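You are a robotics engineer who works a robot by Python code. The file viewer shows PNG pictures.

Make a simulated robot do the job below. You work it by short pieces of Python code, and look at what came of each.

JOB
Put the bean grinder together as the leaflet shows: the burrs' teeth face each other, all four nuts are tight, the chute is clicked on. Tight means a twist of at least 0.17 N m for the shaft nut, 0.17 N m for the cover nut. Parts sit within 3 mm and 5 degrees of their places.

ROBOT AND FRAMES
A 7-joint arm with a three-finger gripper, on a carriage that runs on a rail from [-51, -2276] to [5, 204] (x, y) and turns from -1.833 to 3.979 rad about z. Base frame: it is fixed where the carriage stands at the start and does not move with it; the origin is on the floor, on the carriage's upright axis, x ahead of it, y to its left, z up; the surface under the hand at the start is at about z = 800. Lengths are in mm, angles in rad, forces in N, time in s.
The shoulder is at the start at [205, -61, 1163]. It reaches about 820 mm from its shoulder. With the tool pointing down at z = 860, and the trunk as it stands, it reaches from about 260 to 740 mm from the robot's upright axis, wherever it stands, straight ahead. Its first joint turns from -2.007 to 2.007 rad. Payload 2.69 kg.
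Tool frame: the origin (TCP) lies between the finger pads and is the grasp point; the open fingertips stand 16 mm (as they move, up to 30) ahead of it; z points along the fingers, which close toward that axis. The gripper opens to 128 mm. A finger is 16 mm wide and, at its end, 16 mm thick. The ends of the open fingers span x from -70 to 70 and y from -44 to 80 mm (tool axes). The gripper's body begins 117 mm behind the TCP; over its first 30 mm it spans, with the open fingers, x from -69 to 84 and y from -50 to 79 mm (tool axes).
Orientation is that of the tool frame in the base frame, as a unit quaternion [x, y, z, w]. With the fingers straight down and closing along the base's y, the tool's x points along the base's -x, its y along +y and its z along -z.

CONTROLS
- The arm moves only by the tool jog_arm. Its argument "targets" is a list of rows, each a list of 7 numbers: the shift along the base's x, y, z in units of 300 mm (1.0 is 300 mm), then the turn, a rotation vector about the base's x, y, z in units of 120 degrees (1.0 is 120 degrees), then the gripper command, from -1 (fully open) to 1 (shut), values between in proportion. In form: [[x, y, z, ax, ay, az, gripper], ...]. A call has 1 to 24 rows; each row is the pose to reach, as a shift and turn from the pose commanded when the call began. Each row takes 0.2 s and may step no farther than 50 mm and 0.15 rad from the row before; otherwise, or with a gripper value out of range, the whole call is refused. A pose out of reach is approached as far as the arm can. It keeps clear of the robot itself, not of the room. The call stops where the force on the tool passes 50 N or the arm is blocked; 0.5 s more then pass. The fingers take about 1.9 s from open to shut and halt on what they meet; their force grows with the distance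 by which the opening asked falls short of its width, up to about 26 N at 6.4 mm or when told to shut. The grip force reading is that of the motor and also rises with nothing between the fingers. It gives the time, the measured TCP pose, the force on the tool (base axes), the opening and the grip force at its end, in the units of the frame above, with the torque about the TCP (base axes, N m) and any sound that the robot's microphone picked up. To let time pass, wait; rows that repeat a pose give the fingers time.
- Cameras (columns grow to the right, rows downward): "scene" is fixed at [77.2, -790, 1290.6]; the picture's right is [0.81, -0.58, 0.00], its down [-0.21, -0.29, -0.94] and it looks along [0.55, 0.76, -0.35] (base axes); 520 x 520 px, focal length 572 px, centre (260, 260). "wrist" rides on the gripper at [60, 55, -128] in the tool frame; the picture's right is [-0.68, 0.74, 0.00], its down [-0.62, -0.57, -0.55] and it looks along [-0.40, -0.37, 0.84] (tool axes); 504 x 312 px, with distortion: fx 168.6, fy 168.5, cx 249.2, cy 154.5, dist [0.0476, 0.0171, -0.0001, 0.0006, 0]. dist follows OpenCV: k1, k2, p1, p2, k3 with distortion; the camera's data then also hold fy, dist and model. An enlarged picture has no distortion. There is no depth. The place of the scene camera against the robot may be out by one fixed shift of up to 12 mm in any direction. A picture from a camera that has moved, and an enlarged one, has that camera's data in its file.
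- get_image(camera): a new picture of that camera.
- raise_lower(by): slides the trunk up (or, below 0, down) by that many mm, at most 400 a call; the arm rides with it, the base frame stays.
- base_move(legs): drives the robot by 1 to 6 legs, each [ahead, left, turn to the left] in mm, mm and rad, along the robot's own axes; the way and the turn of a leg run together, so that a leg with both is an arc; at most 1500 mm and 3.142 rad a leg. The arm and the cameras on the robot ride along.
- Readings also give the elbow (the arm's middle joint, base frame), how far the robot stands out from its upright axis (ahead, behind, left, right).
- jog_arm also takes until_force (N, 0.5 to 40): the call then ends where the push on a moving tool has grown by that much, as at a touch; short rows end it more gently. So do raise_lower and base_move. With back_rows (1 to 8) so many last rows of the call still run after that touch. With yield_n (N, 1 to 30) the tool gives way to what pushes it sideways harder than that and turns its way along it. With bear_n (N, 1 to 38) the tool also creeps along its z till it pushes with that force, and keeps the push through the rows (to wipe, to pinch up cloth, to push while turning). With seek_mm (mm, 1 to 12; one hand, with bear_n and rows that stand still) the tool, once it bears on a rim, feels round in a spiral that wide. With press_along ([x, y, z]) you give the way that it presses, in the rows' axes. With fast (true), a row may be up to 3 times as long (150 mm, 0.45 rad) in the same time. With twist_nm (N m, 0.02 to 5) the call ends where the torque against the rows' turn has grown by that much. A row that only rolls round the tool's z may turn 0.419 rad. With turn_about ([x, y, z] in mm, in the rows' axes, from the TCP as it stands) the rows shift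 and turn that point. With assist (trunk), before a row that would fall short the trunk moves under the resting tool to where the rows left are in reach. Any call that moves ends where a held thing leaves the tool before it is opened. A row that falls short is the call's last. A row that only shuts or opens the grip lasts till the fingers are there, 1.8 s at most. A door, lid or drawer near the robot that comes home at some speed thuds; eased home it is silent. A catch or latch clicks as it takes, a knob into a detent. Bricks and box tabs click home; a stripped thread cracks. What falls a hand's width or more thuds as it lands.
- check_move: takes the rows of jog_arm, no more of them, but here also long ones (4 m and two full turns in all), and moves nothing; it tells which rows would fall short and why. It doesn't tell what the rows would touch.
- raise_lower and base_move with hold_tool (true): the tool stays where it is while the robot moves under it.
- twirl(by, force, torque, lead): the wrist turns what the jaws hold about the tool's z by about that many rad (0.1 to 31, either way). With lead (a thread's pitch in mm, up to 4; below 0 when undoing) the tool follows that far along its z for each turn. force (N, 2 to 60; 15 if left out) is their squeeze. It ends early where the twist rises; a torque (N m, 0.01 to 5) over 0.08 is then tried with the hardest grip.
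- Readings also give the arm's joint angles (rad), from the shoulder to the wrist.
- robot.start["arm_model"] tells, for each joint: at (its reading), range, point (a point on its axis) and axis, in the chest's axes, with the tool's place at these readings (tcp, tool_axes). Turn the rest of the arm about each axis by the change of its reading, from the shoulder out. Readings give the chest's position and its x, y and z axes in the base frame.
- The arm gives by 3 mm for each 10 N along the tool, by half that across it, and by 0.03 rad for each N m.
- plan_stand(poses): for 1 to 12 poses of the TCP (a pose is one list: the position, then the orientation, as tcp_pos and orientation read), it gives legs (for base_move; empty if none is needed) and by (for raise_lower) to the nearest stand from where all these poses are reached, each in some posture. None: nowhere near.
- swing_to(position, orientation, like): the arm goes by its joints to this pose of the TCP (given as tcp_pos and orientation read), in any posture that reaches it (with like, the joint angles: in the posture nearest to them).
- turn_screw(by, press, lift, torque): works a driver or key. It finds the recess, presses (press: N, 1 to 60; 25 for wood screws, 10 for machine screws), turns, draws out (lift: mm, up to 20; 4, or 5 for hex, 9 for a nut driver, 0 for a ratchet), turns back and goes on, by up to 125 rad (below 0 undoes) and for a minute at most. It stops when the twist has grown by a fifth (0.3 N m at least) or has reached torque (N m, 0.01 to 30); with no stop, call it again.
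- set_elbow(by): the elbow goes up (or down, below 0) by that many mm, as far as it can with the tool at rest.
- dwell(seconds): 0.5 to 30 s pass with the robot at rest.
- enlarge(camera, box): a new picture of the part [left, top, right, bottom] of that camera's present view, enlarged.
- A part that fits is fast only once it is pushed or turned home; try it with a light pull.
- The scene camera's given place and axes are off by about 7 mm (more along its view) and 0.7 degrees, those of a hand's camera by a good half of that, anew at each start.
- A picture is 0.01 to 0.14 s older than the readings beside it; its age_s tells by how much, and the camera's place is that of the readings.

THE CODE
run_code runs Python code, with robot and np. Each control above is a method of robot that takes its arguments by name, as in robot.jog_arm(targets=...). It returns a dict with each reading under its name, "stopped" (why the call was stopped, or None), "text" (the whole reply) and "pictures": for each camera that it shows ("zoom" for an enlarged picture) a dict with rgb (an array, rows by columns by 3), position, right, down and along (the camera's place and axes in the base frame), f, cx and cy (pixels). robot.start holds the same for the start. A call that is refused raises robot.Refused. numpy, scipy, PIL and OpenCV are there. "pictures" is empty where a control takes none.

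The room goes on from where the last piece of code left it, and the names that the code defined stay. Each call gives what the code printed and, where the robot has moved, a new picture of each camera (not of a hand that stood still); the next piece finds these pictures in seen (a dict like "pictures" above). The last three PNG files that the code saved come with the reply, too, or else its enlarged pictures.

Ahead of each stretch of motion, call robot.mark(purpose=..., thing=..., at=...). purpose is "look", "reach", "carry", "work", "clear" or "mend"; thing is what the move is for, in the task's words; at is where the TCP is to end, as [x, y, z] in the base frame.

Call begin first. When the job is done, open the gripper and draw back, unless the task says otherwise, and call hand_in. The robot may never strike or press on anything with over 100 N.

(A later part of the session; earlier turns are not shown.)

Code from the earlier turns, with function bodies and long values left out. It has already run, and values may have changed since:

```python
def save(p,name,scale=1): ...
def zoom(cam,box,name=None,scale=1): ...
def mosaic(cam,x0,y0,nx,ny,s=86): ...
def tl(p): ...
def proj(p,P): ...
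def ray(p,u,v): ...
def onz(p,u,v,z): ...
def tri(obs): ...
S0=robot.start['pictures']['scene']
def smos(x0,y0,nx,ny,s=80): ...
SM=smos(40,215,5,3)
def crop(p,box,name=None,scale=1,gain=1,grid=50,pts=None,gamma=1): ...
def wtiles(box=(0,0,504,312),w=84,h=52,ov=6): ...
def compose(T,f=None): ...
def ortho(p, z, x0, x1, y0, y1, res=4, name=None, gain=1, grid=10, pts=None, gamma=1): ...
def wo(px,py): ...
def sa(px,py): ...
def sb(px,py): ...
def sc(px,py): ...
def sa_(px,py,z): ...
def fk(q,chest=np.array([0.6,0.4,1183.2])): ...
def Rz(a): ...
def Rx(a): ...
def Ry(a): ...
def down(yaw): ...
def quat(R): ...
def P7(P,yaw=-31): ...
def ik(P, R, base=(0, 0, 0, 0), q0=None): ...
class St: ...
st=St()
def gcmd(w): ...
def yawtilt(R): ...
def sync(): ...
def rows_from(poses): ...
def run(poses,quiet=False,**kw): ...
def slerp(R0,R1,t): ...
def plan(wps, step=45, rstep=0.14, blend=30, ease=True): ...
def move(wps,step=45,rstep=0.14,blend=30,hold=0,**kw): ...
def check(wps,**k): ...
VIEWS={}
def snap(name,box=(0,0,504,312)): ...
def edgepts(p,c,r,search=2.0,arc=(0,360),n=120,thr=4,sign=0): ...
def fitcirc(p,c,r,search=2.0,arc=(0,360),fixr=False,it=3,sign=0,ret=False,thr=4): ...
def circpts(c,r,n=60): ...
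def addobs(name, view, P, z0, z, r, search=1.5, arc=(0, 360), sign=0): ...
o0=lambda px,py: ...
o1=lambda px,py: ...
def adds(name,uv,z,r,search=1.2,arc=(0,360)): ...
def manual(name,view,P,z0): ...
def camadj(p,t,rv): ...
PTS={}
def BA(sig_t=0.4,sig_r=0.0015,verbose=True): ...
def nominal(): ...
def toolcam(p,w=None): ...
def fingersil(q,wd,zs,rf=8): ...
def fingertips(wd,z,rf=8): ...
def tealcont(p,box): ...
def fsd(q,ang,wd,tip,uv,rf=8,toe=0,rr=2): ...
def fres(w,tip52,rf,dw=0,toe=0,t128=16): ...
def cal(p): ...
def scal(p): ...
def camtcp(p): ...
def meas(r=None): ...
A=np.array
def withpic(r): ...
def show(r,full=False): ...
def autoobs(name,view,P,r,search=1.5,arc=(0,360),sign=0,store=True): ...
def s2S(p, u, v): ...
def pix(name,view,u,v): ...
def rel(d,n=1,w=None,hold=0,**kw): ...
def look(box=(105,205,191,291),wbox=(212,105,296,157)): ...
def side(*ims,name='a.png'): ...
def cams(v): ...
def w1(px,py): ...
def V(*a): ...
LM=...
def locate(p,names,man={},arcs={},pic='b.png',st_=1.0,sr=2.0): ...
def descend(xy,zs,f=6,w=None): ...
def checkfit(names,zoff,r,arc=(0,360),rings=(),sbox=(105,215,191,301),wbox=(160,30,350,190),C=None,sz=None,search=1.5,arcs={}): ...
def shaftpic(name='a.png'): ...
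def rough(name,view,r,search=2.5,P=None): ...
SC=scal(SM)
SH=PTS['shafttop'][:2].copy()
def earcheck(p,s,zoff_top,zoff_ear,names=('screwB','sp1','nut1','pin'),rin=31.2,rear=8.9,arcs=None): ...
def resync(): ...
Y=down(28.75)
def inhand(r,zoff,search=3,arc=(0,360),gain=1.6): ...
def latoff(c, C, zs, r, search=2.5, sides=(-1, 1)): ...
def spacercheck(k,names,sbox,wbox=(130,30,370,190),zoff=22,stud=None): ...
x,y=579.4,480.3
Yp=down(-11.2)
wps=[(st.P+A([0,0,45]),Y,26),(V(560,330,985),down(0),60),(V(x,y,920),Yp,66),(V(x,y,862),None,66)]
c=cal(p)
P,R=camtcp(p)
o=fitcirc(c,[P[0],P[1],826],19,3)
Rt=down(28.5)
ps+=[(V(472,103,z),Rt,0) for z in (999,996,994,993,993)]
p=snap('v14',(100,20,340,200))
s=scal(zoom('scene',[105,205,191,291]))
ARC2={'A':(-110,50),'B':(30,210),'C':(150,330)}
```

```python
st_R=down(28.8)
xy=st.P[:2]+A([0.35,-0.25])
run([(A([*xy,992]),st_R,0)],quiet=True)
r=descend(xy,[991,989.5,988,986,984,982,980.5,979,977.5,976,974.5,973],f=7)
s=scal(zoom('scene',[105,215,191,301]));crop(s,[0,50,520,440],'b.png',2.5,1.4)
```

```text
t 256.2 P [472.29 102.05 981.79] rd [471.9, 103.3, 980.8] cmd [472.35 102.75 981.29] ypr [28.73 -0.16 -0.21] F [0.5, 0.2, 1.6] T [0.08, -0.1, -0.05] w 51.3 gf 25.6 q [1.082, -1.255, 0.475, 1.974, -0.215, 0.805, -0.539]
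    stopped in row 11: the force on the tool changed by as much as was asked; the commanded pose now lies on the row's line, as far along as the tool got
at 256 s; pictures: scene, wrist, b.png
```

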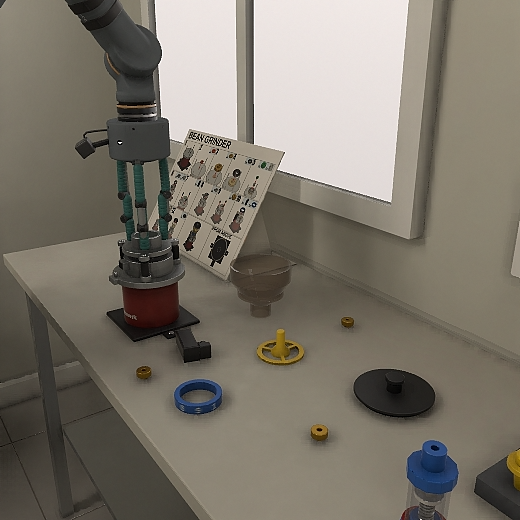

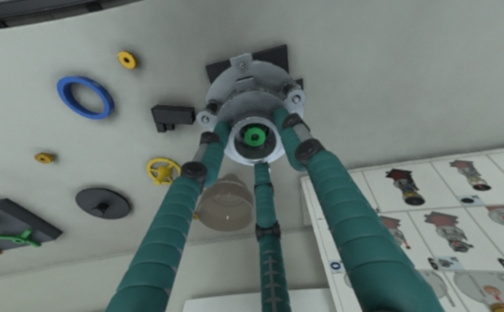

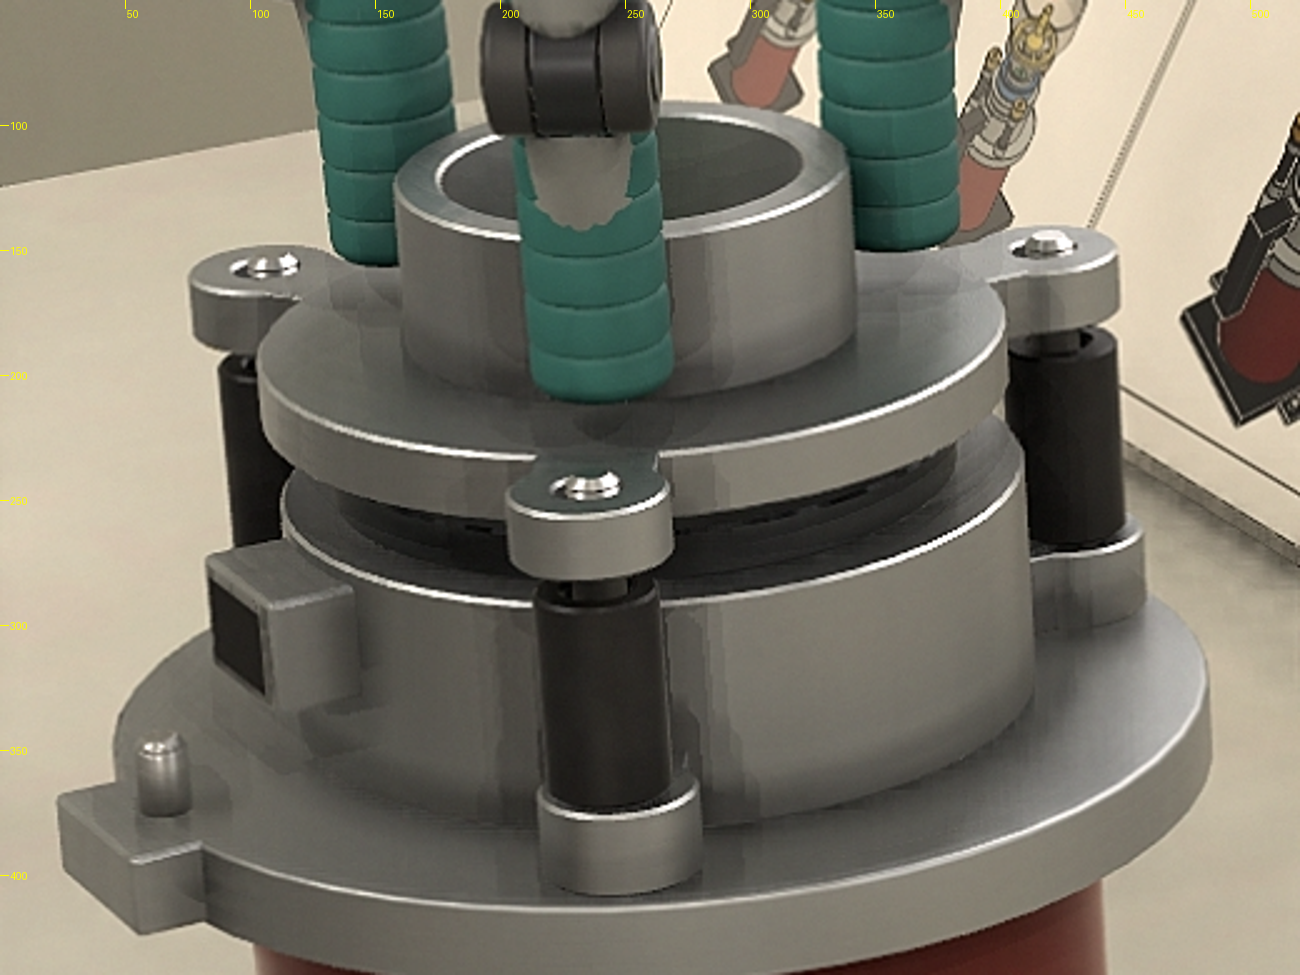

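```python
p=snap('tmp',(100,20,340,200));s=scal(zoom('scene',[105,205,191,291]))
q=earcheck(p,s,16,34.2,arcs=ARC2,rear=8.6,rin=21,names=('screwB','nut1','pin','studB','studC'))
```

```text
located TCP [472.43 102.99 980.77] [28.68 -0.15 -0.22] adj [ 1.06 -0.64  0.78  0.06 -0.76  0.59] {'nut1': 0.2, 'studB': 0.1, 'screwB': 0.6, 'pin': 1.2, 'studC': 0.5}
bore [472.37 102.87 964.77  20.86   0.08 120.  ] [ 0.28 -0.01]
A [527.28 102.11 946.57   8.6    0.14  25.  ] [2.28 0.38]
B [446.07 149.27 946.57   8.6    0.04 120.  ] [-0.74 -0.01]
C [443.8   57.52 946.57   8.6    0.08 120.  ] [-1.02 -0.12]
at 256 s; pictures: a.png, b.png
```

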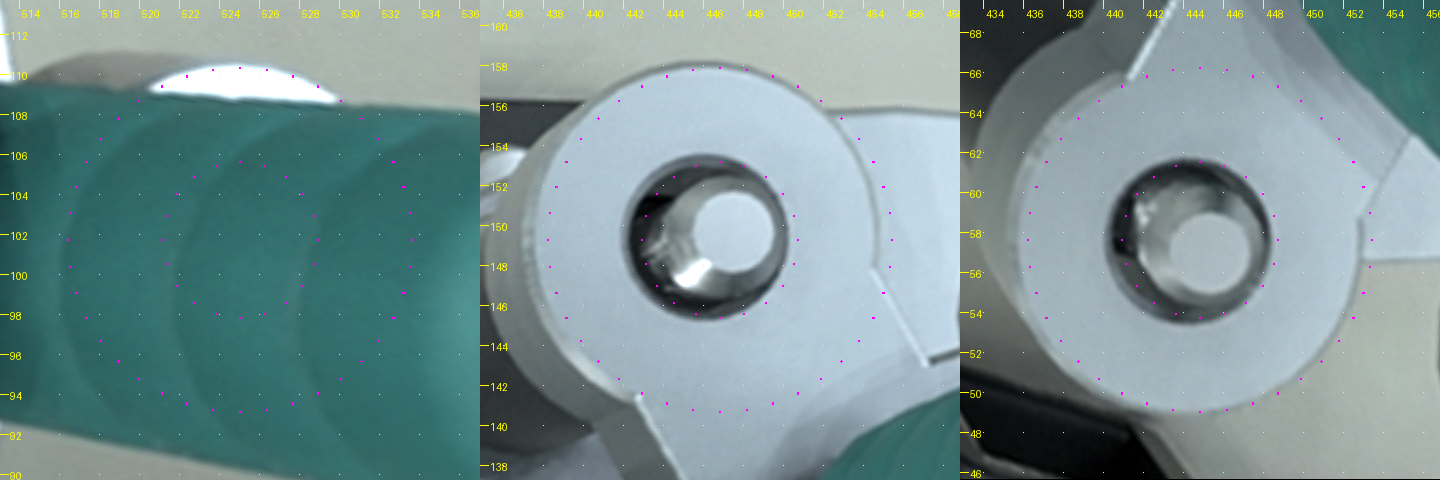

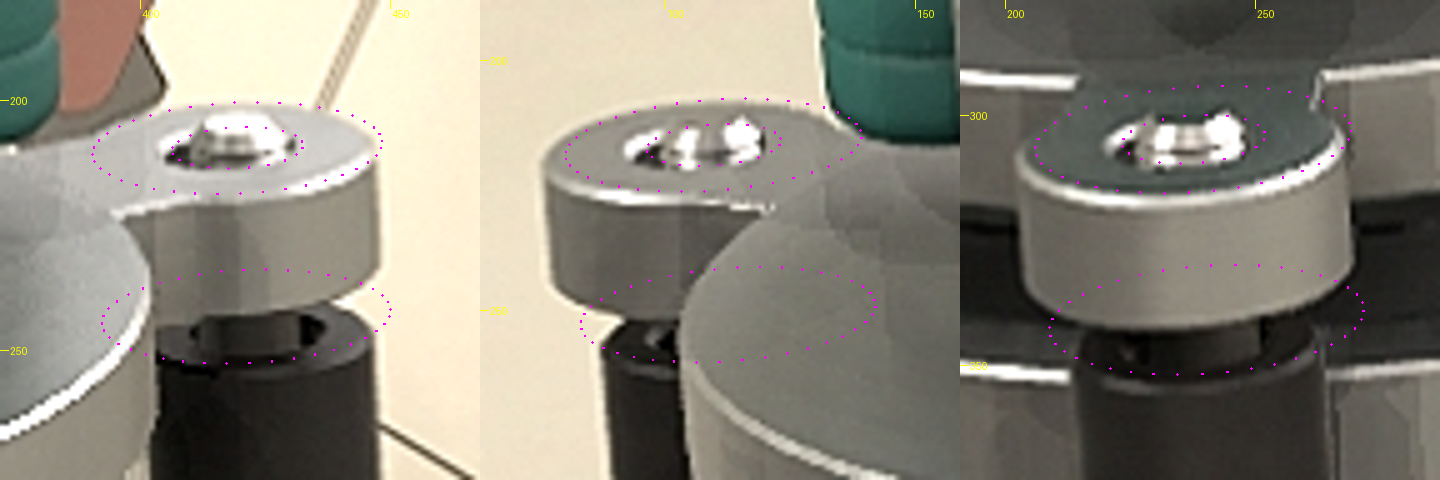

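```python
run([(st.P+A([0.6,0,0.3]),st.R,0)]*2,quiet=True)
r=run([(st.P,st.R,0)]*3,bear_n=7,seek_mm=1.0)
s=scal(zoom('scene',[105,215,191,301]));crop(s,[0,50,520,440],'b.png',2.5,1.4)
```

```text
t 273.7 P [473.39 102.28 975.5 ] rd [471.5, 102.9, 976.4] cmd [471.5 102.9 976.4] ypr [28.62 -0.35  0.55] F [3.6, 1.7, 8.1] T [-0.15, -0.12, 0.07] w 51.3 gf 25.5 q [1.07, -1.227, 0.476, 1.993, -0.183, 0.771, -0.56]
    mean force: [1.16, 0.94, 5.15]
    the tool went since the first touch: [0.0, -0.4, -3.7]
at 274 s; pictures: scene, wrist, b.png
```

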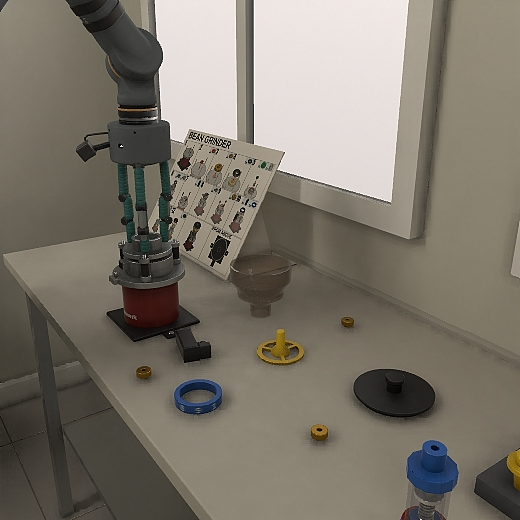

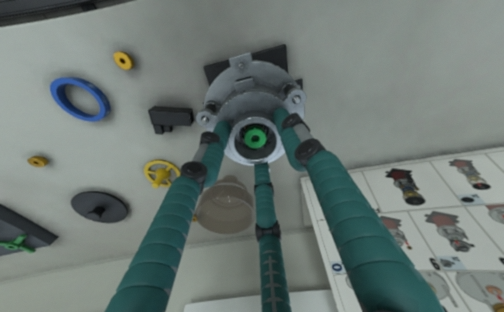

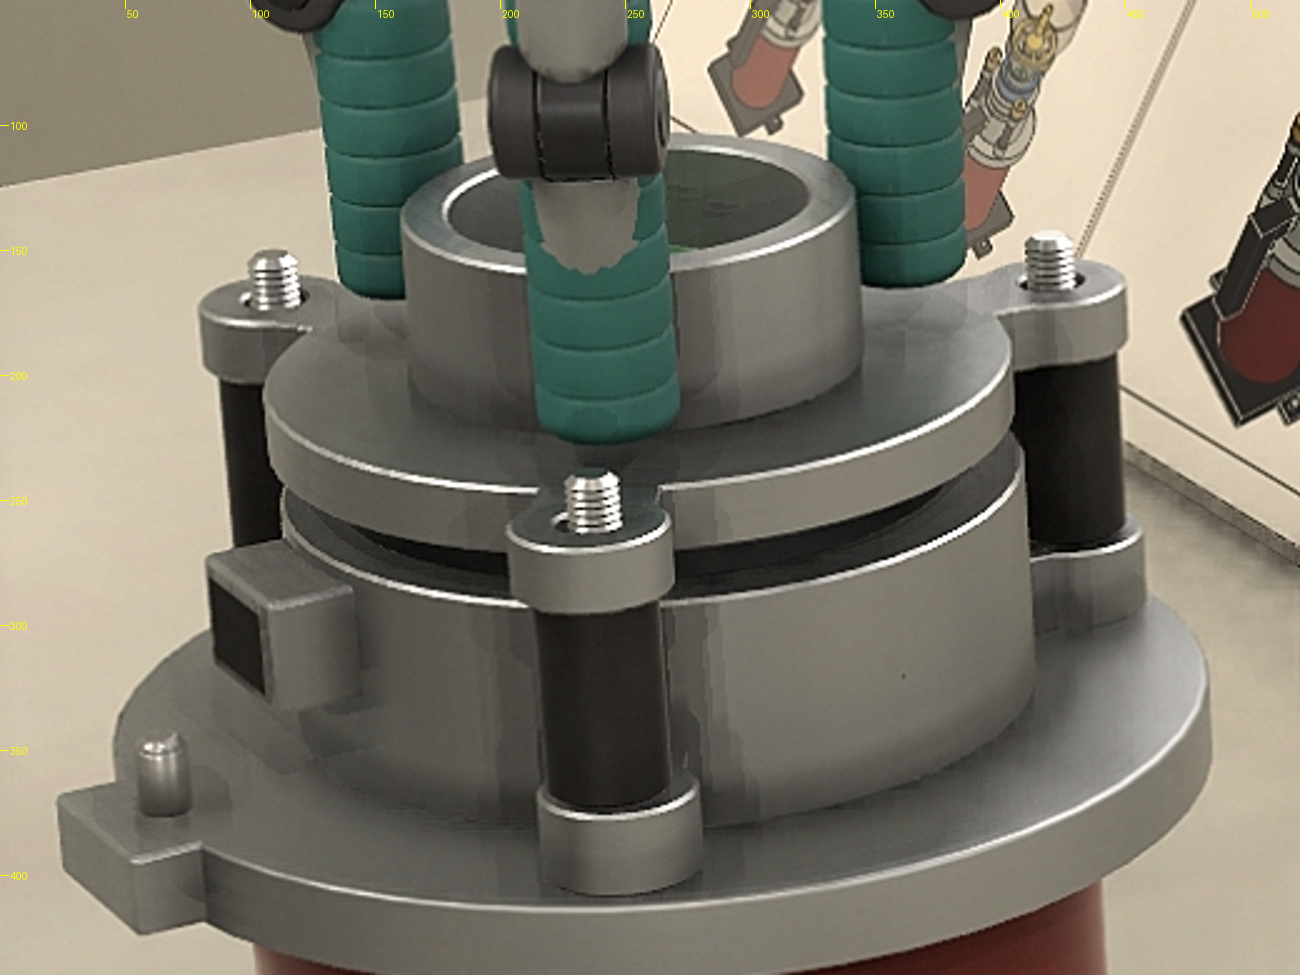

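```python
def w0(px,py): return proj(VIEWS['v0'],[*o0(px,py),800])[0]
def sz2(px,py): return proj(SM,onz(dict(S0),220+px/1040*230,240+py/1040*230,818))[0]
PTS['nut3'],e=tri([(cams('v0'),*w0(404,1309)),(SC,*sz2(449,857))]);print(PTS['nut3'],e)
PTS['lidknob'],e=tri([(cams('v0'),*w0(727,1321)),(SC,*sz2(793,619))]);print(PTS['lidknob'],e)
resync();st.P=st.P+A([0,0,-2.0])
robot.mark(purpose='clear',thing='cover',at=[472,103,1010])
ps=[(st.P+A([0.3,0.2,2.5]),st.R,63)]*2+[(A([472,103,z]),down(28.75),w) for z,w in ((990,63),(1005,55),(1012,45))]
run(ps)
robot.mark(purpose='reach',thing='cover nut 1',at=[497,-331,834])
r=robot.base_move(legs=[[-7.1,-314,0]]);r=withpic(r);st.r=r;resync();show(r,True)
```

```text
[ 494.61 -334.06  813.71] [0.11542706419571529, 0.11542706419569171]
[ 644.38 -327.42  833.57] [0.22848587059818168, 0.22848587059801326]
t 275.0 P [ 469.47  101.24 1011.9 ] rd [468.8, 103.3, 1012.3] cmd [ 472.  103. 1012.] ypr [29.06  0.53 -0.05] F [-0.8, -0.3, -0.8] T [-0.02, 0.01, 0.01] w 45.3 gf 0.0 q [1.035, -1.194, 0.386, 1.965, -0.244, 0.932, -0.6]
t 277.4 P [ 462.58 -212.26 1011.26] rd [461.9, -210.7, 1011.5] cmd [ 462.24 -211.48 1011.38] ypr [29.23  0.6   0.06] F [0.4, -0.7, -0.2] T [0.0, -0.01, 0.01] w 45.3 gf 0.2 q [1.033, -1.192, 0.387, 1.962, -0.244, 0.935, -0.6]
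    clock: 277.4
    tcp_pos: [461.9, -210.7, 1011.5]
    orientation: [-0.253, 0.967, 0.002, -0.004]
    wrist_force: [0.4, -0.7, -0.2]
    wrist_torque: [0.0, -0.01, 0.01]
    grip_width: 45.3
    grip_force: 0.2
    joint angles: [1.033, -1.192, 0.387, 1.962, -0.244, 0.935, -0.6]
    elbow: [274.7, -237.4, 1432.7]
    trunk travel left (down, up): [-795.0, 195.0]
    robot x, y, heading: [-0.8, -130.0, 0.0]
    stands out: [535.0, 219.0, 544.0, 2360.0]
    chest position: [-1.5, -127.8, 1177.9]
    chest axes: [[1.0, -0.0008, -0.0002], [0.0008, 1.0, 0.0003], [0.0002, -0.0003, 1.0]]
at 277 s; pictures: scene, wrist
```

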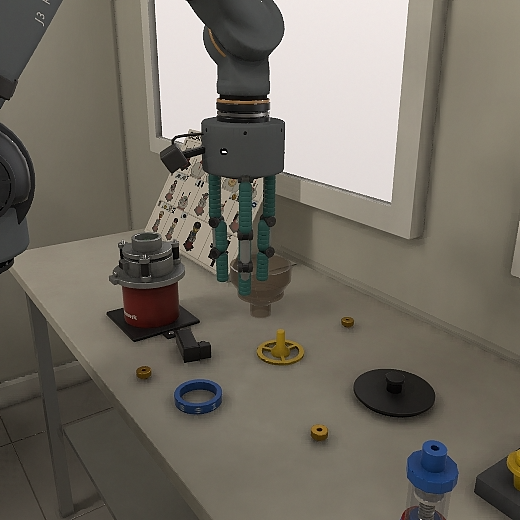

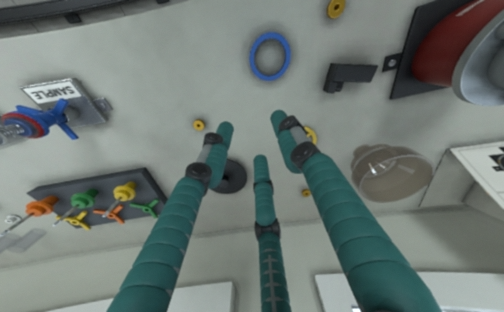

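```python
x,y=PTS['nut3'][:2];Yn=down(68)
wps=[(V(x,y,900),Yn,38),(V(x,y,850),None,38)]
check(wps)
ps=plan(wps,blend=25)
ps+=[(V(x,y,z),Yn,38) for z in (842,837,834.5,834)]
run(ps)
inhand(3.5,20.3,3,gain=1.1)
p=snap('v15',(0,40,504,220));save(p,'b.png',0.5)
```

```text
8 every row is in reach
t 280.0 P [ 493.83 -333.07  834.11] rd [493.5, -332.6, 834.3] cmd [ 494.61 -334.06  834.  ] ypr [68.07  0.04 -0.22] F [-0.2, 0.8, 0.8] T [-0.01, -0.01, 0.02] w 37.8 gf 0.1 q [1.154, -0.997, 0.953, 1.785, -0.129, 0.468, -1.456]
rel [  0.06  -2.21 -20.3    3.52   0.09 120.  ]
at 280 s; pictures: scene, wrist, a.png, b.png
```

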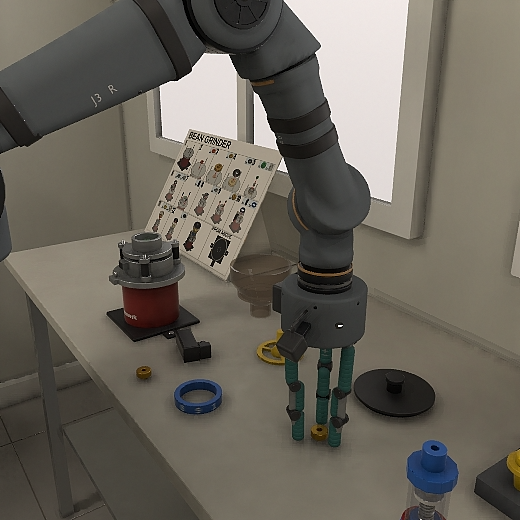

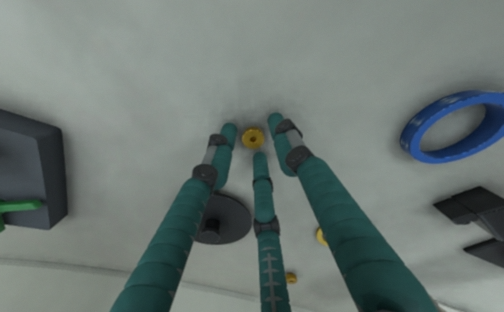

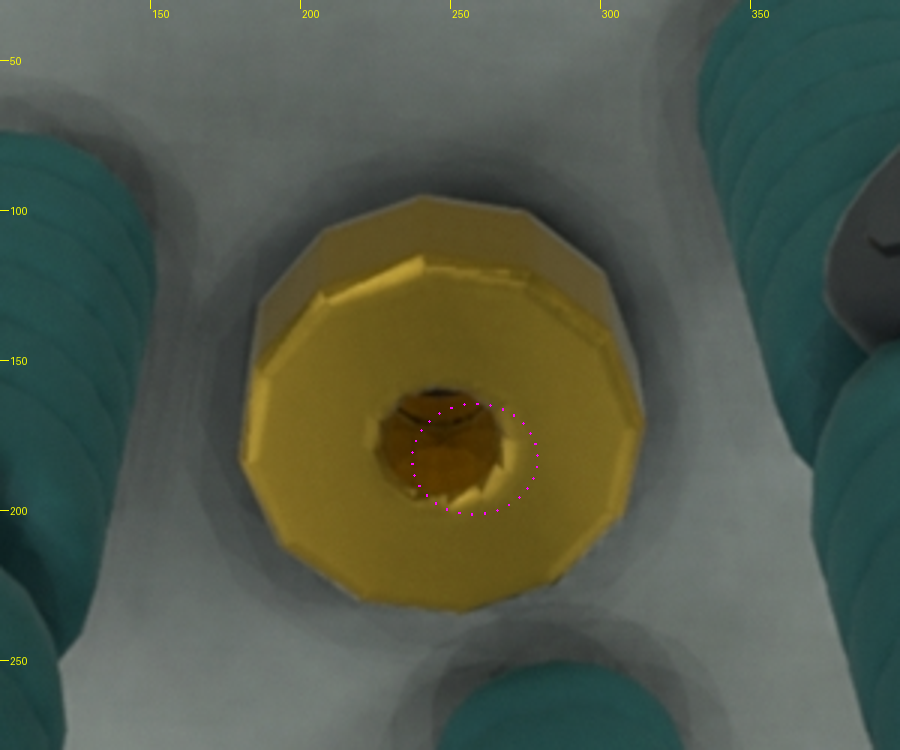

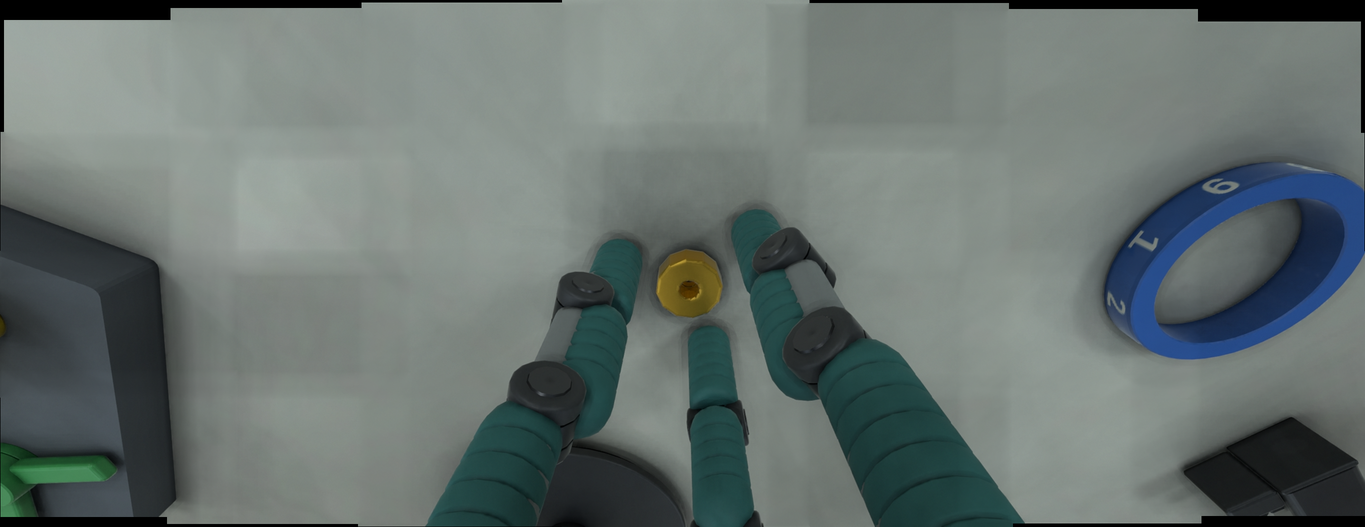

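```python
run([(st.P+A([0.6,-1.4,0]),st.R,30),(st.P+A([0.6,-1.4,0]),st.R,0)])
x,y=PTS['studC'][:2]
robot.mark(purpose='carry',thing='cover nut 1',at=[445,58,982])
wps=[(V(495,-334,880),None,0),(V(455,-40,1006),None,0),(V(x,y,1006),None,0),(V(x,y,994),None,0)]
ps=plan(wps,blend=35)
ps+=[(V(x,y,z),Yn,0) for z in (990,987.5,986,985.5,985.5)]
run(ps)
p=snap('tmp',(100,0,380,200));save(p,'b.png',0.8)
s=scal(zoom('scene',[100,205,186,291]));crop(s,[120,120,420,400],'c.png',3,1.5)
```

```text
t 280.9 P [ 493.96 -334.42  834.96] rd [495.0, -333.8, 834.9] cmd [ 495.21 -335.46  834.  ] ypr [68.01  0.05 -0.3 ] F [-0.3, -0.2, 0.6] T [-0.03, -0.04, -0.02] w 22.0 gf 25.7 q [1.154, -0.993, 0.953, 1.784, -0.129, 0.469, -1.459]
t 284.4 P [445.92  58.68 987.3 ] rd [444.7, 58.7, 987.0] cmd [444.82  57.64 985.5 ] ypr [68.06 -0.04 -0.23] F [-1.2, 0.5, -0.6] T [-0.03, 0.0, -0.05] w 21.6 gf 26.0 q [0.609, -1.431, 0.581, 1.747, -0.255, 0.955, -0.62]
at 284 s; pictures: scene, wrist, b.png, c.png
```

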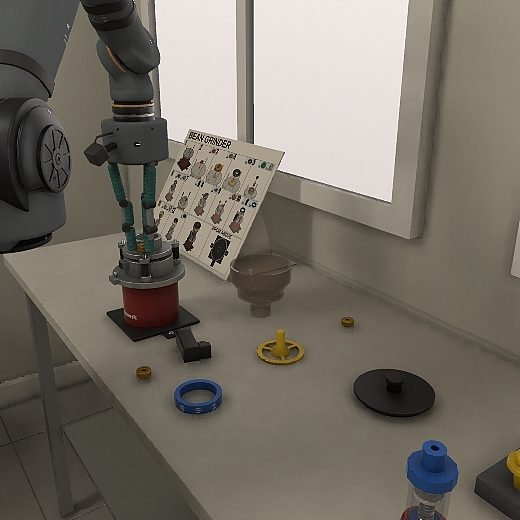

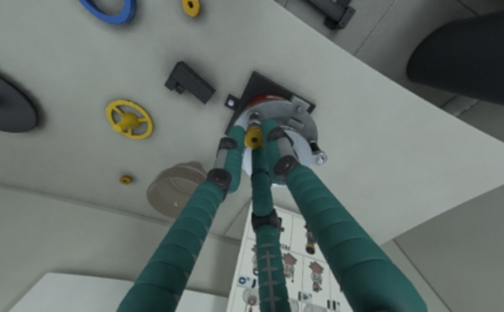

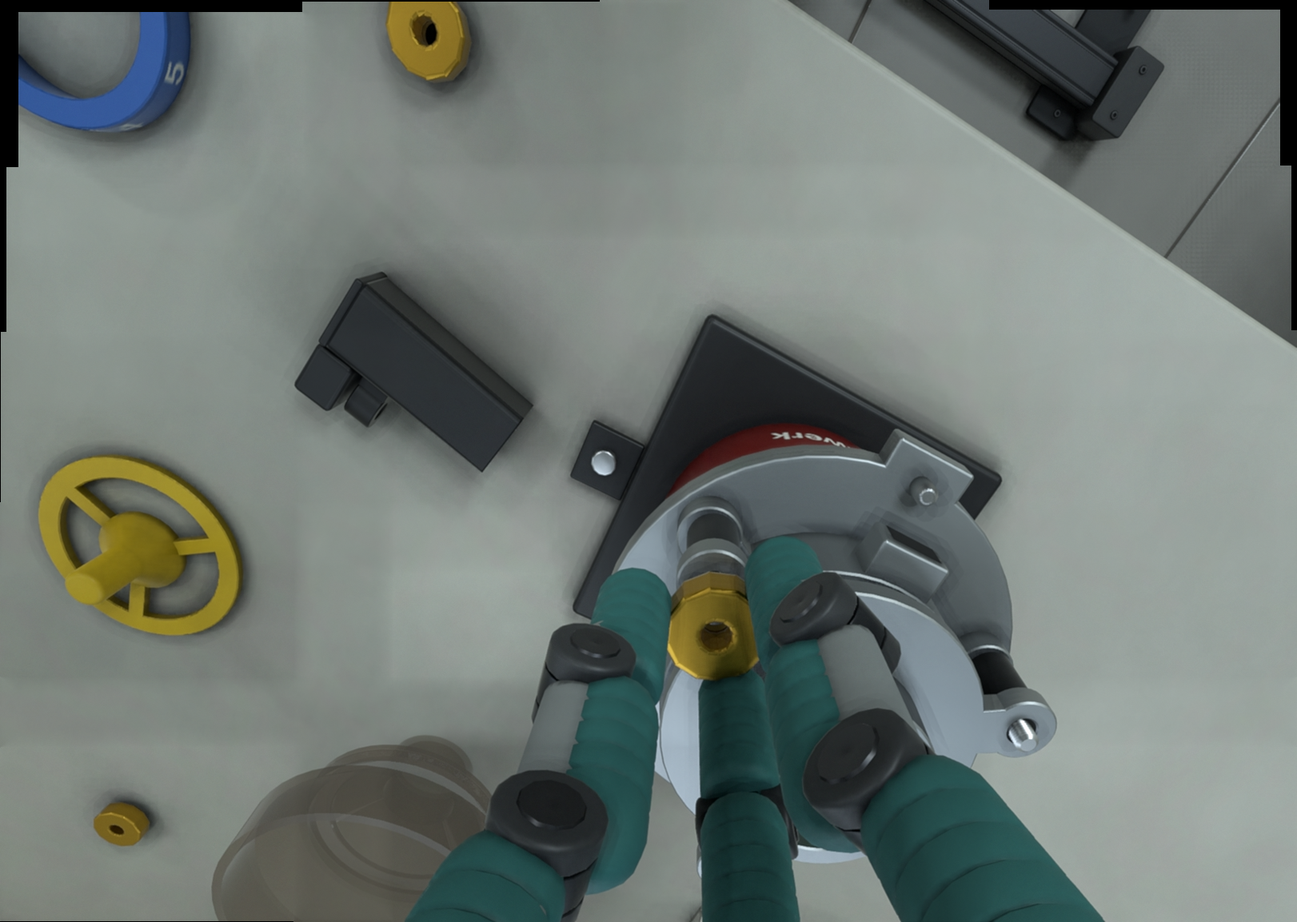

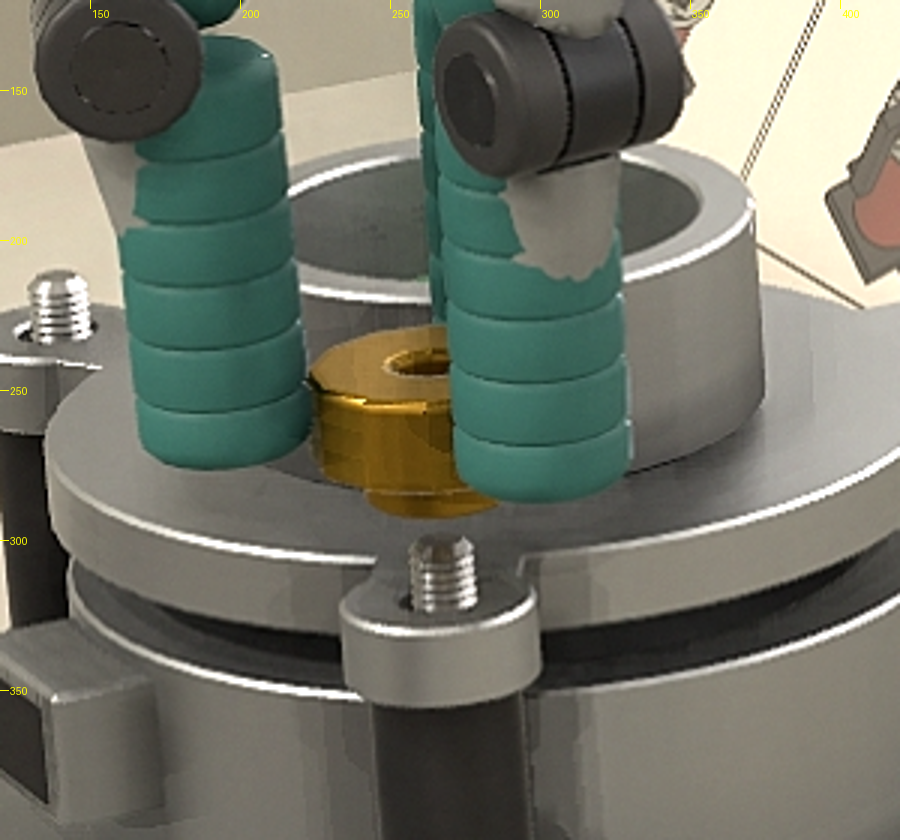

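```python
LM['guardring']=(PTS['guard'],38.3)
def nutcheck(k,names,sbox,p=None,wbox=(100,0,380,200),zoff=20.8):
    C=PTS['stud'+k];p=p or snap('tmp',wbox);s=scal(zoom('scene',list(sbox)))
    q=locate(p,names,pic=None);P=q['P'];zt=P[2]-zoff
    o=fitcirc(q,[P[0],P[1],zt],3.5,1.6);o2=fitcirc(q,o[:3],11.0,1.0);print('hole',o[:2]-C[:2],o[3:],'outer',o2[:2]-C[:2],o2[3:],'bottom z',zt-13.5)
    pts=np.vstack([circpts([C[0],C[1],zt],11.2,40),circpts([C[0],C[1],zt],3.6,20),circpts([C[0],C[1],zt-13.3],7,30),circpts([C[0],C[1],948.2],2,10)])
    u,v=proj(s,[C[0],C[1],zt-9])[0];u2,v2=proj(q,[C[0],C[1],zt-5])[0]
    side(crop(s,[u-55,v-55,u+55,v+55],None,6,1.5,pts=proj(s,pts)),crop(q,[u2-80,v2-90,u2+80,v2+90],None,3.65,1.4,pts=proj(q,pts)))
    return q,o
q,o=nutcheck('C',['screwA','pin','studB','nut1'],(100,205,186,291),p)
```

```text
located TCP [445.43  58.54 987.1 ] [68.01  0.09 -0.2 ] adj [-0.03 -0.27 -0.1   1.77  0.73  1.52] {'screwA': 0.7, 'pin': 0.1, 'studB': 0.4, 'nut1': 0.1}
hole [0.11 0.25] [  3.58   0.11 120.  ] outer [-0.07  0.54] [ 10.84   0.16 108.  ] bottom z 952.8040823765199
at 284 s; pictures: a.png
```

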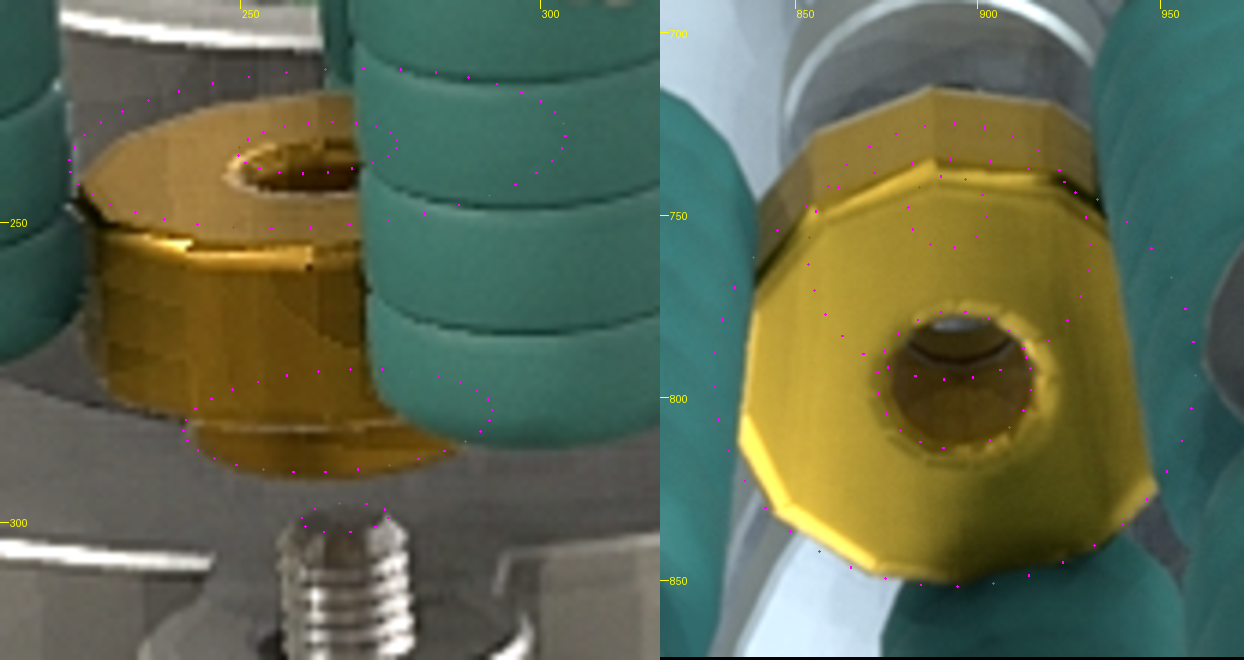

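```python
r=descend(st.P[:2]+A([-0.15,-0.2]),[984.5,983.5,982.5,981.5,980.5,979.5,978.5,977.5,976.5],f=4)
q,o=nutcheck('C',['screwA','pin','studB','nut1'],(100,205,186,291),zoff=21.6)
```

```text
t 286.1 P [444.66  57.02 981.58] rd [445.9, 58.1, 981.8] cmd [444.67  57.44 981.69] ypr [68.07  0.08 -0.18] F [0.3, 0.0, -0.2] T [0.04, 0.11, -0.01] w 21.6 gf 26.1 q [0.616, -1.435, 0.592, 1.754, -0.248, 0.934, -0.616]
    stopped in row 6: the force on the tool changed by as much as was asked; the commanded pose now lies on the row's line, as far along as the tool got
located TCP [444.72  57.59 981.85] [68.03  0.17 -0.11] adj [ 0.32  0.53 -0.04  0.91  1.06  1.64] {'screwA': 0.8, 'pin': 0.1, 'nut1': 0.2, 'studB': 0.3}
hole [-0.59 -0.37] [  3.39   0.08 120.  ] outer [-0.52 -0.17] [ 10.91   0.16 107.  ] bottom z 946.7495559328418
at 286 s; pictures: scene, wrist, a.png
```

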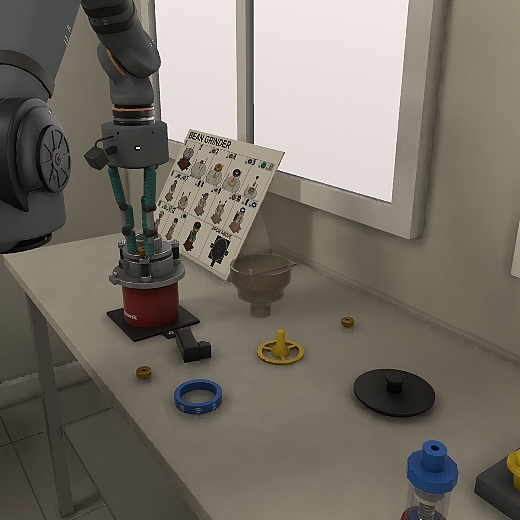

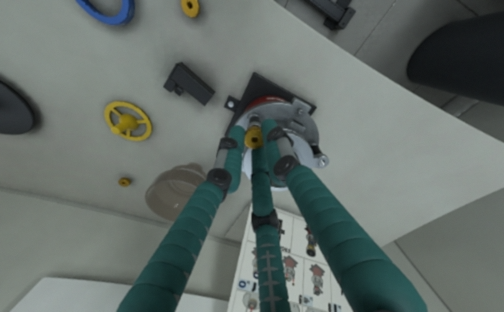

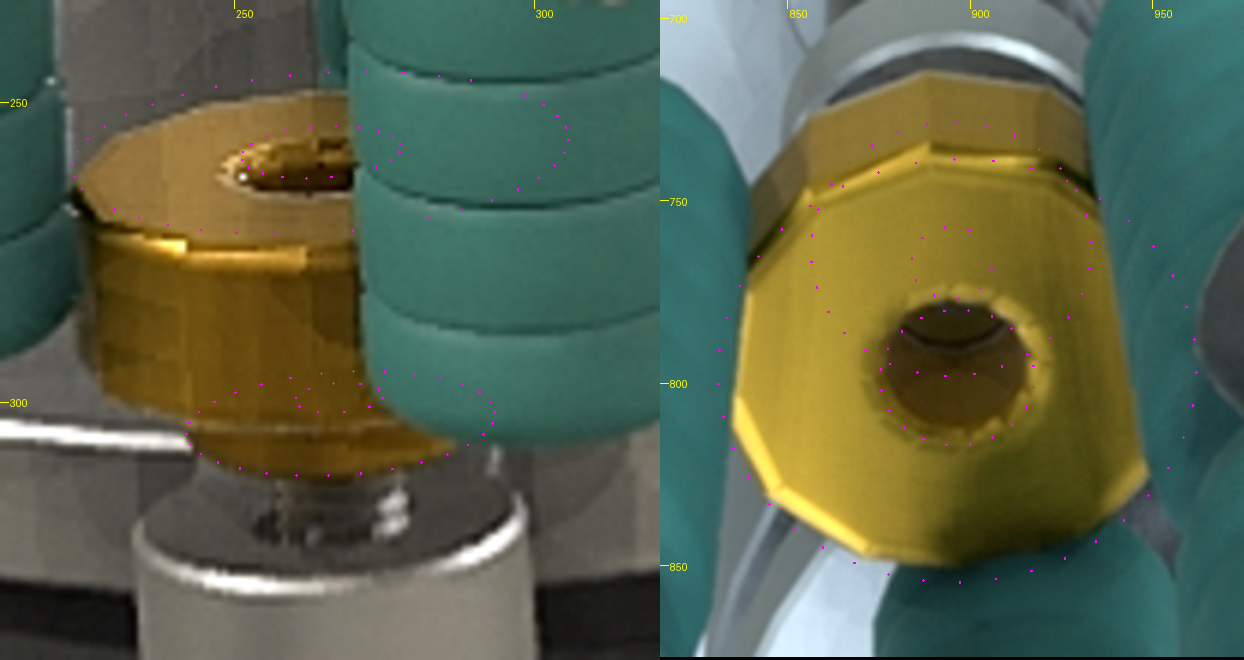

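```python
robot.mark(purpose='work',thing='cover nut 1',at=[445,58,977])
NB={'C':(100,205,186,291),'B':(85,195,171,281),'A':(130,195,216,281)}
def nutpic(k,name='a.png',scale=6):
    C=PTS['stud'+k];s=scal(zoom('scene',list(NB[k])))
    u,v=proj(s,[C[0],C[1],950])[0]
    pts=np.vstack([circpts([C[0],C[1],z],7,24)[:] for z in (942.6,)]+[[[C[0],C[1],z] for z in range(942,962)]])
    return crop(s,[u-60,v-60,u+60,v+50],name,scale,1.5,pts=proj(s,pts))
a0=nutpic('C',None)
P0=st.P+A([0.25,0.15,0])
r=run([(P0,down(y_),0) for y_ in np.linspace(68,-10,7)[1:]],bear_n=4,twist_nm=0.15)
side(a0,nutpic('C',None))
```

```text
t 287.8 P [445.31  56.67 980.13] rd [446.0, 58.5, 981.4] cmd [446.   58.5 981.4] ypr [-10.25   0.06  -0.24] F [-1.9, 1.3, 5.3] T [0.03, 0.11, 0.07] w 22.3 gf 25.9 q [0.627, -1.447, 0.599, 1.744, -0.25, 0.937, 0.75]
at 288 s; pictures: scene, wrist, a.png
```

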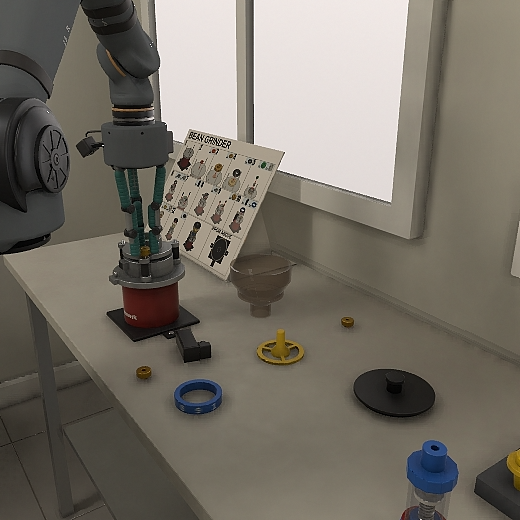

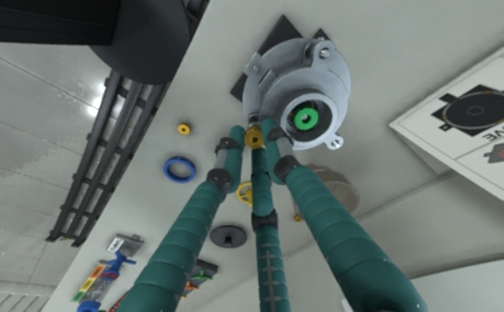

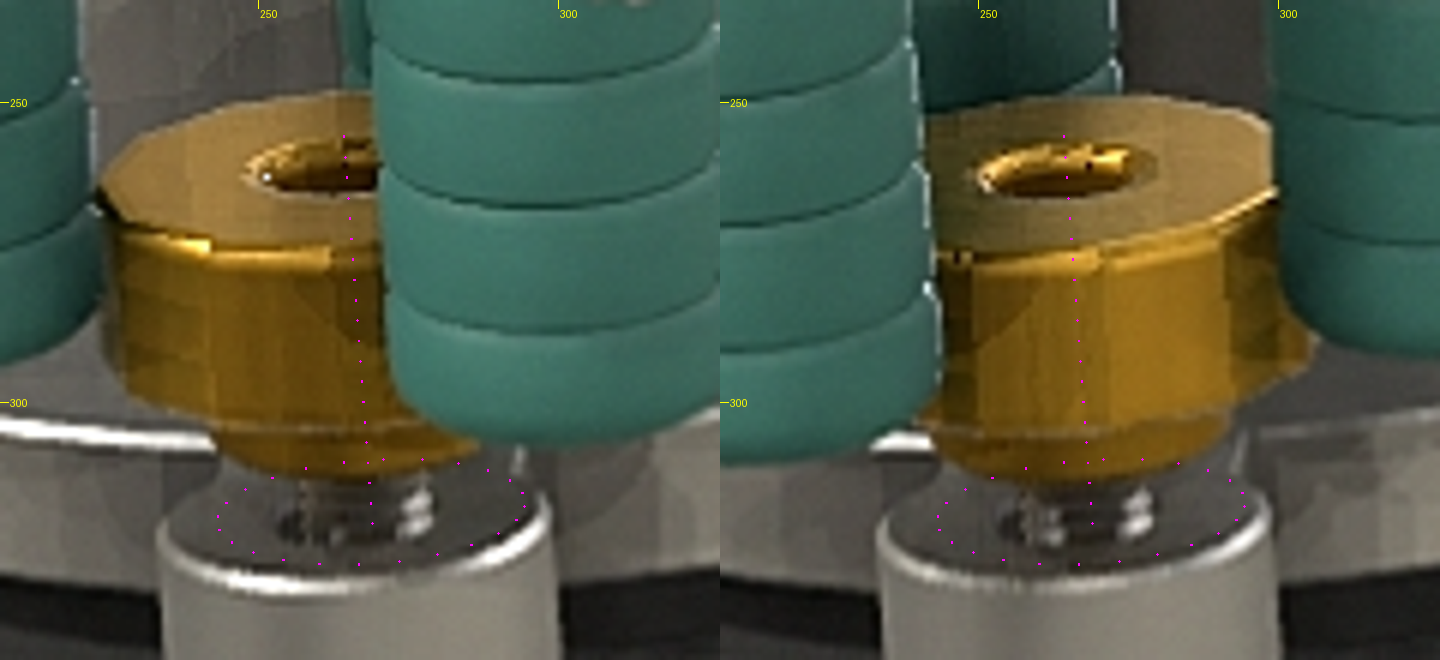

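```python
p=snap('tmp',(170,30,380,190))
q=locate(p,['pin','studB','studA','nut1'],pic=None)
print(fitcirc(q,[*SH,960.3],20.9,1.5),fitcirc(q,[*SH,960.3],25.7,1.0),SH)
ortho(q,960.3,420,510,35,135,res=10,name='a.png',gain=1.3,grid=10,pts=np.vstack([circpts([*SH,0],25.7),circpts([*PTS['studC'][:2],0],11.2)]+[circpts([*(PTS['studC'][:2]+19.2*A([np.cos(np.radians(a)),np.sin(np.radians(a))])),0],8) for a in(79.75,199.75,319.75)]))
```

```text
located TCP [444.95  57.63 980.86] [-10.24   0.14  -0.27] adj [ 0.45 -0.33 -1.17  0.51 -1.1  -1.  ] {'pin': 0.7, 'studA': 0.5, 'nut1': 0.5, 'studB': 0.9}
[472.98 102.7  960.3   21.35   0.08 118.  ] [472.47 102.64 960.3   26.03   0.08 105.  ] [472.1  102.88]
at 288 s; pictures: a.png
```

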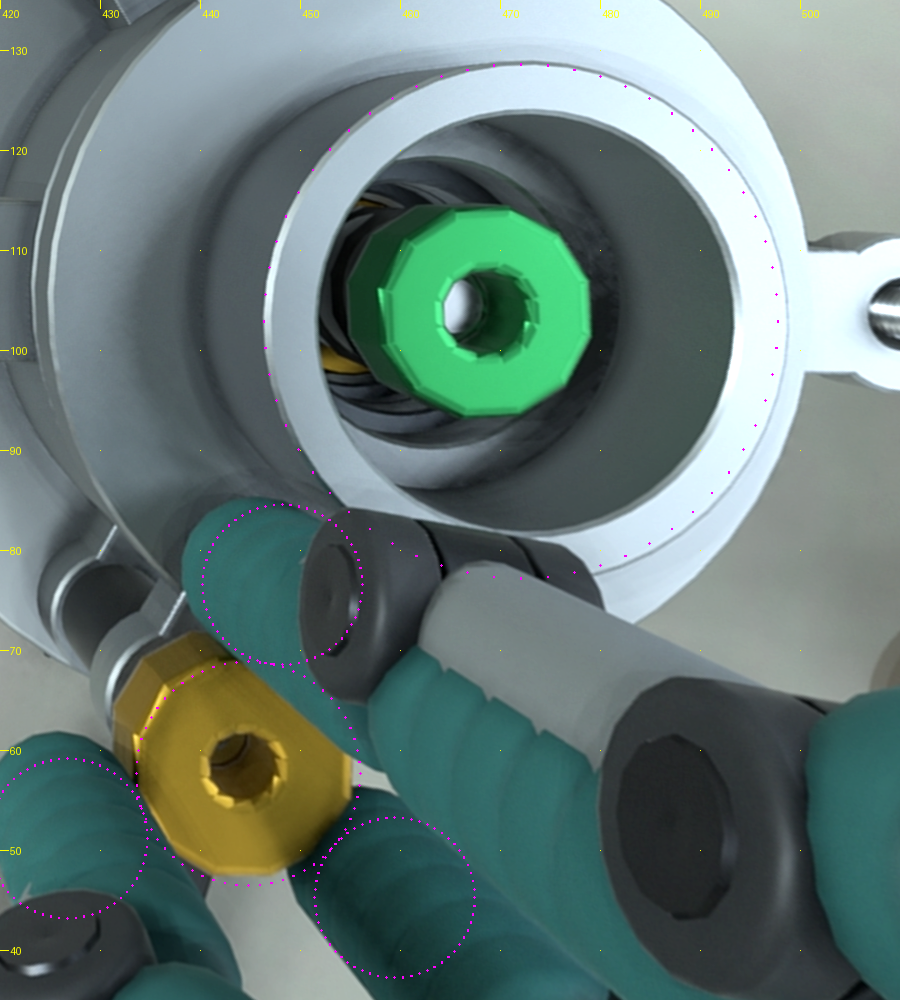

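```python
def raw(rows,quiet=False,**kw):
    # rows: (dx,dy,dz,dyaw_deg,w) from the commanded pose
    r=robot.jog_arm(targets=[[a/300,b/300,c/300,0,0,d/120,gcmd(w)] for a,b,c,d,w in rows],**kw)
    a,b,c,d,w=rows[-1];st.P=st.P+A([a,b,c]);st.R=Rz(d)@st.R;st.w=w;st.r=r
    if not quiet or r['stopped']: show(r)
    return r
def rolls(total,d=(0,0,0),w=4,y0=0,step=23):
    n=int(np.ceil(abs(total)/step));return [(*d,y0+total*(i+1)/n,w) for i in range(n)]
st.P=A([*P0[:2],980.0]);st.R=down(-10)
raw([(0,0,1.2,0,26),(0,0,1.5,6,27),(0,0,6,12,27),(0,0,12,18,27),(0,0,12,18,4)]+rolls(185,(0,0,12),4,18)+[(0,0,9,203,4)])
print([l for l in st.r['text'].split('\n') if 'allow' in l])
nutpic('C')
```

```text
t 291.9 P [444.88  57.04 987.9 ] rd [446.5, 57.5, 987.9] cmd [444.92  57.59 989.  ] ypr [-166.95    0.12    0.09] F [-0.2, -0.6, -0.4] T [-0.01, 0.01, 0.03] w 3.7 gf 0.1 q [0.508, -1.314, 0.525, 1.834, -0.237, 0.913, -2.806]
["joints allow a turn about the tool's z of: [5.76, -0.175]"]
at 292 s; pictures: scene, wrist, a.png
```

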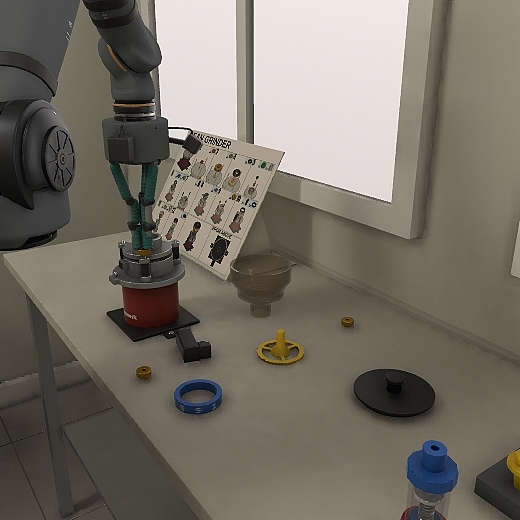

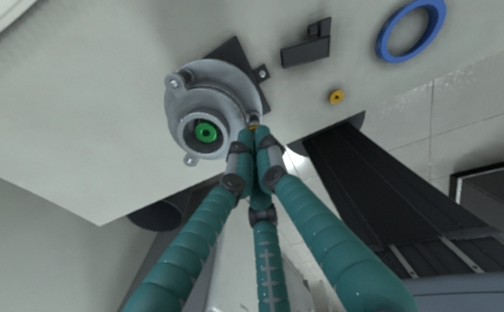

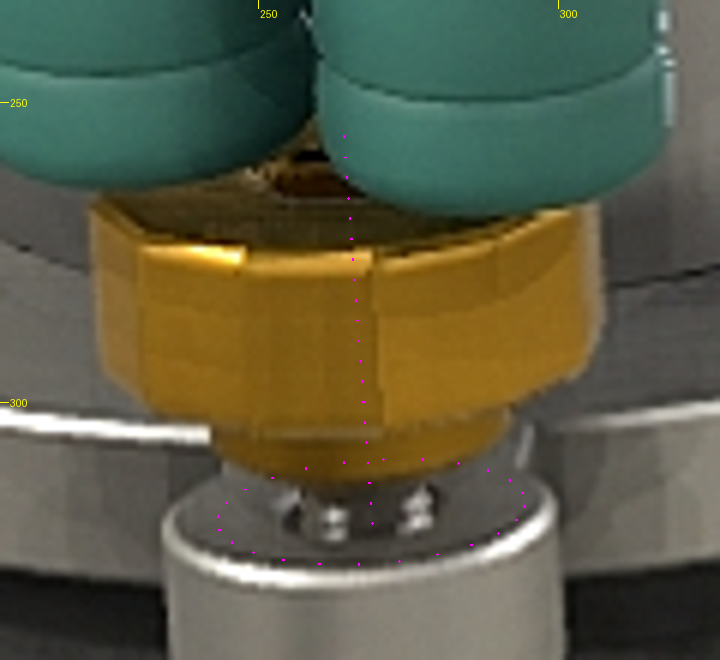

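```python
a0=nutpic('C',None)
r=raw([(0,0,0,0,4)]*3+rolls(-315),bear_n=8)
side(a0,nutpic('C',None))
```

```text
t 295.9 P [445.46  54.96 984.98] rd [446.4, 57.1, 984.6] cmd [444.92  57.59 989.  ] ypr [-122.01   -0.18    0.17] F [-1.1, -1.5, 8.1] T [-0.06, 0.05, 0.04] w 2.2 gf 22.5 q [0.424, -1.22, 0.496, 1.909, -0.223, 0.855, 2.7]
at 296 s; pictures: scene, wrist, a.png
```

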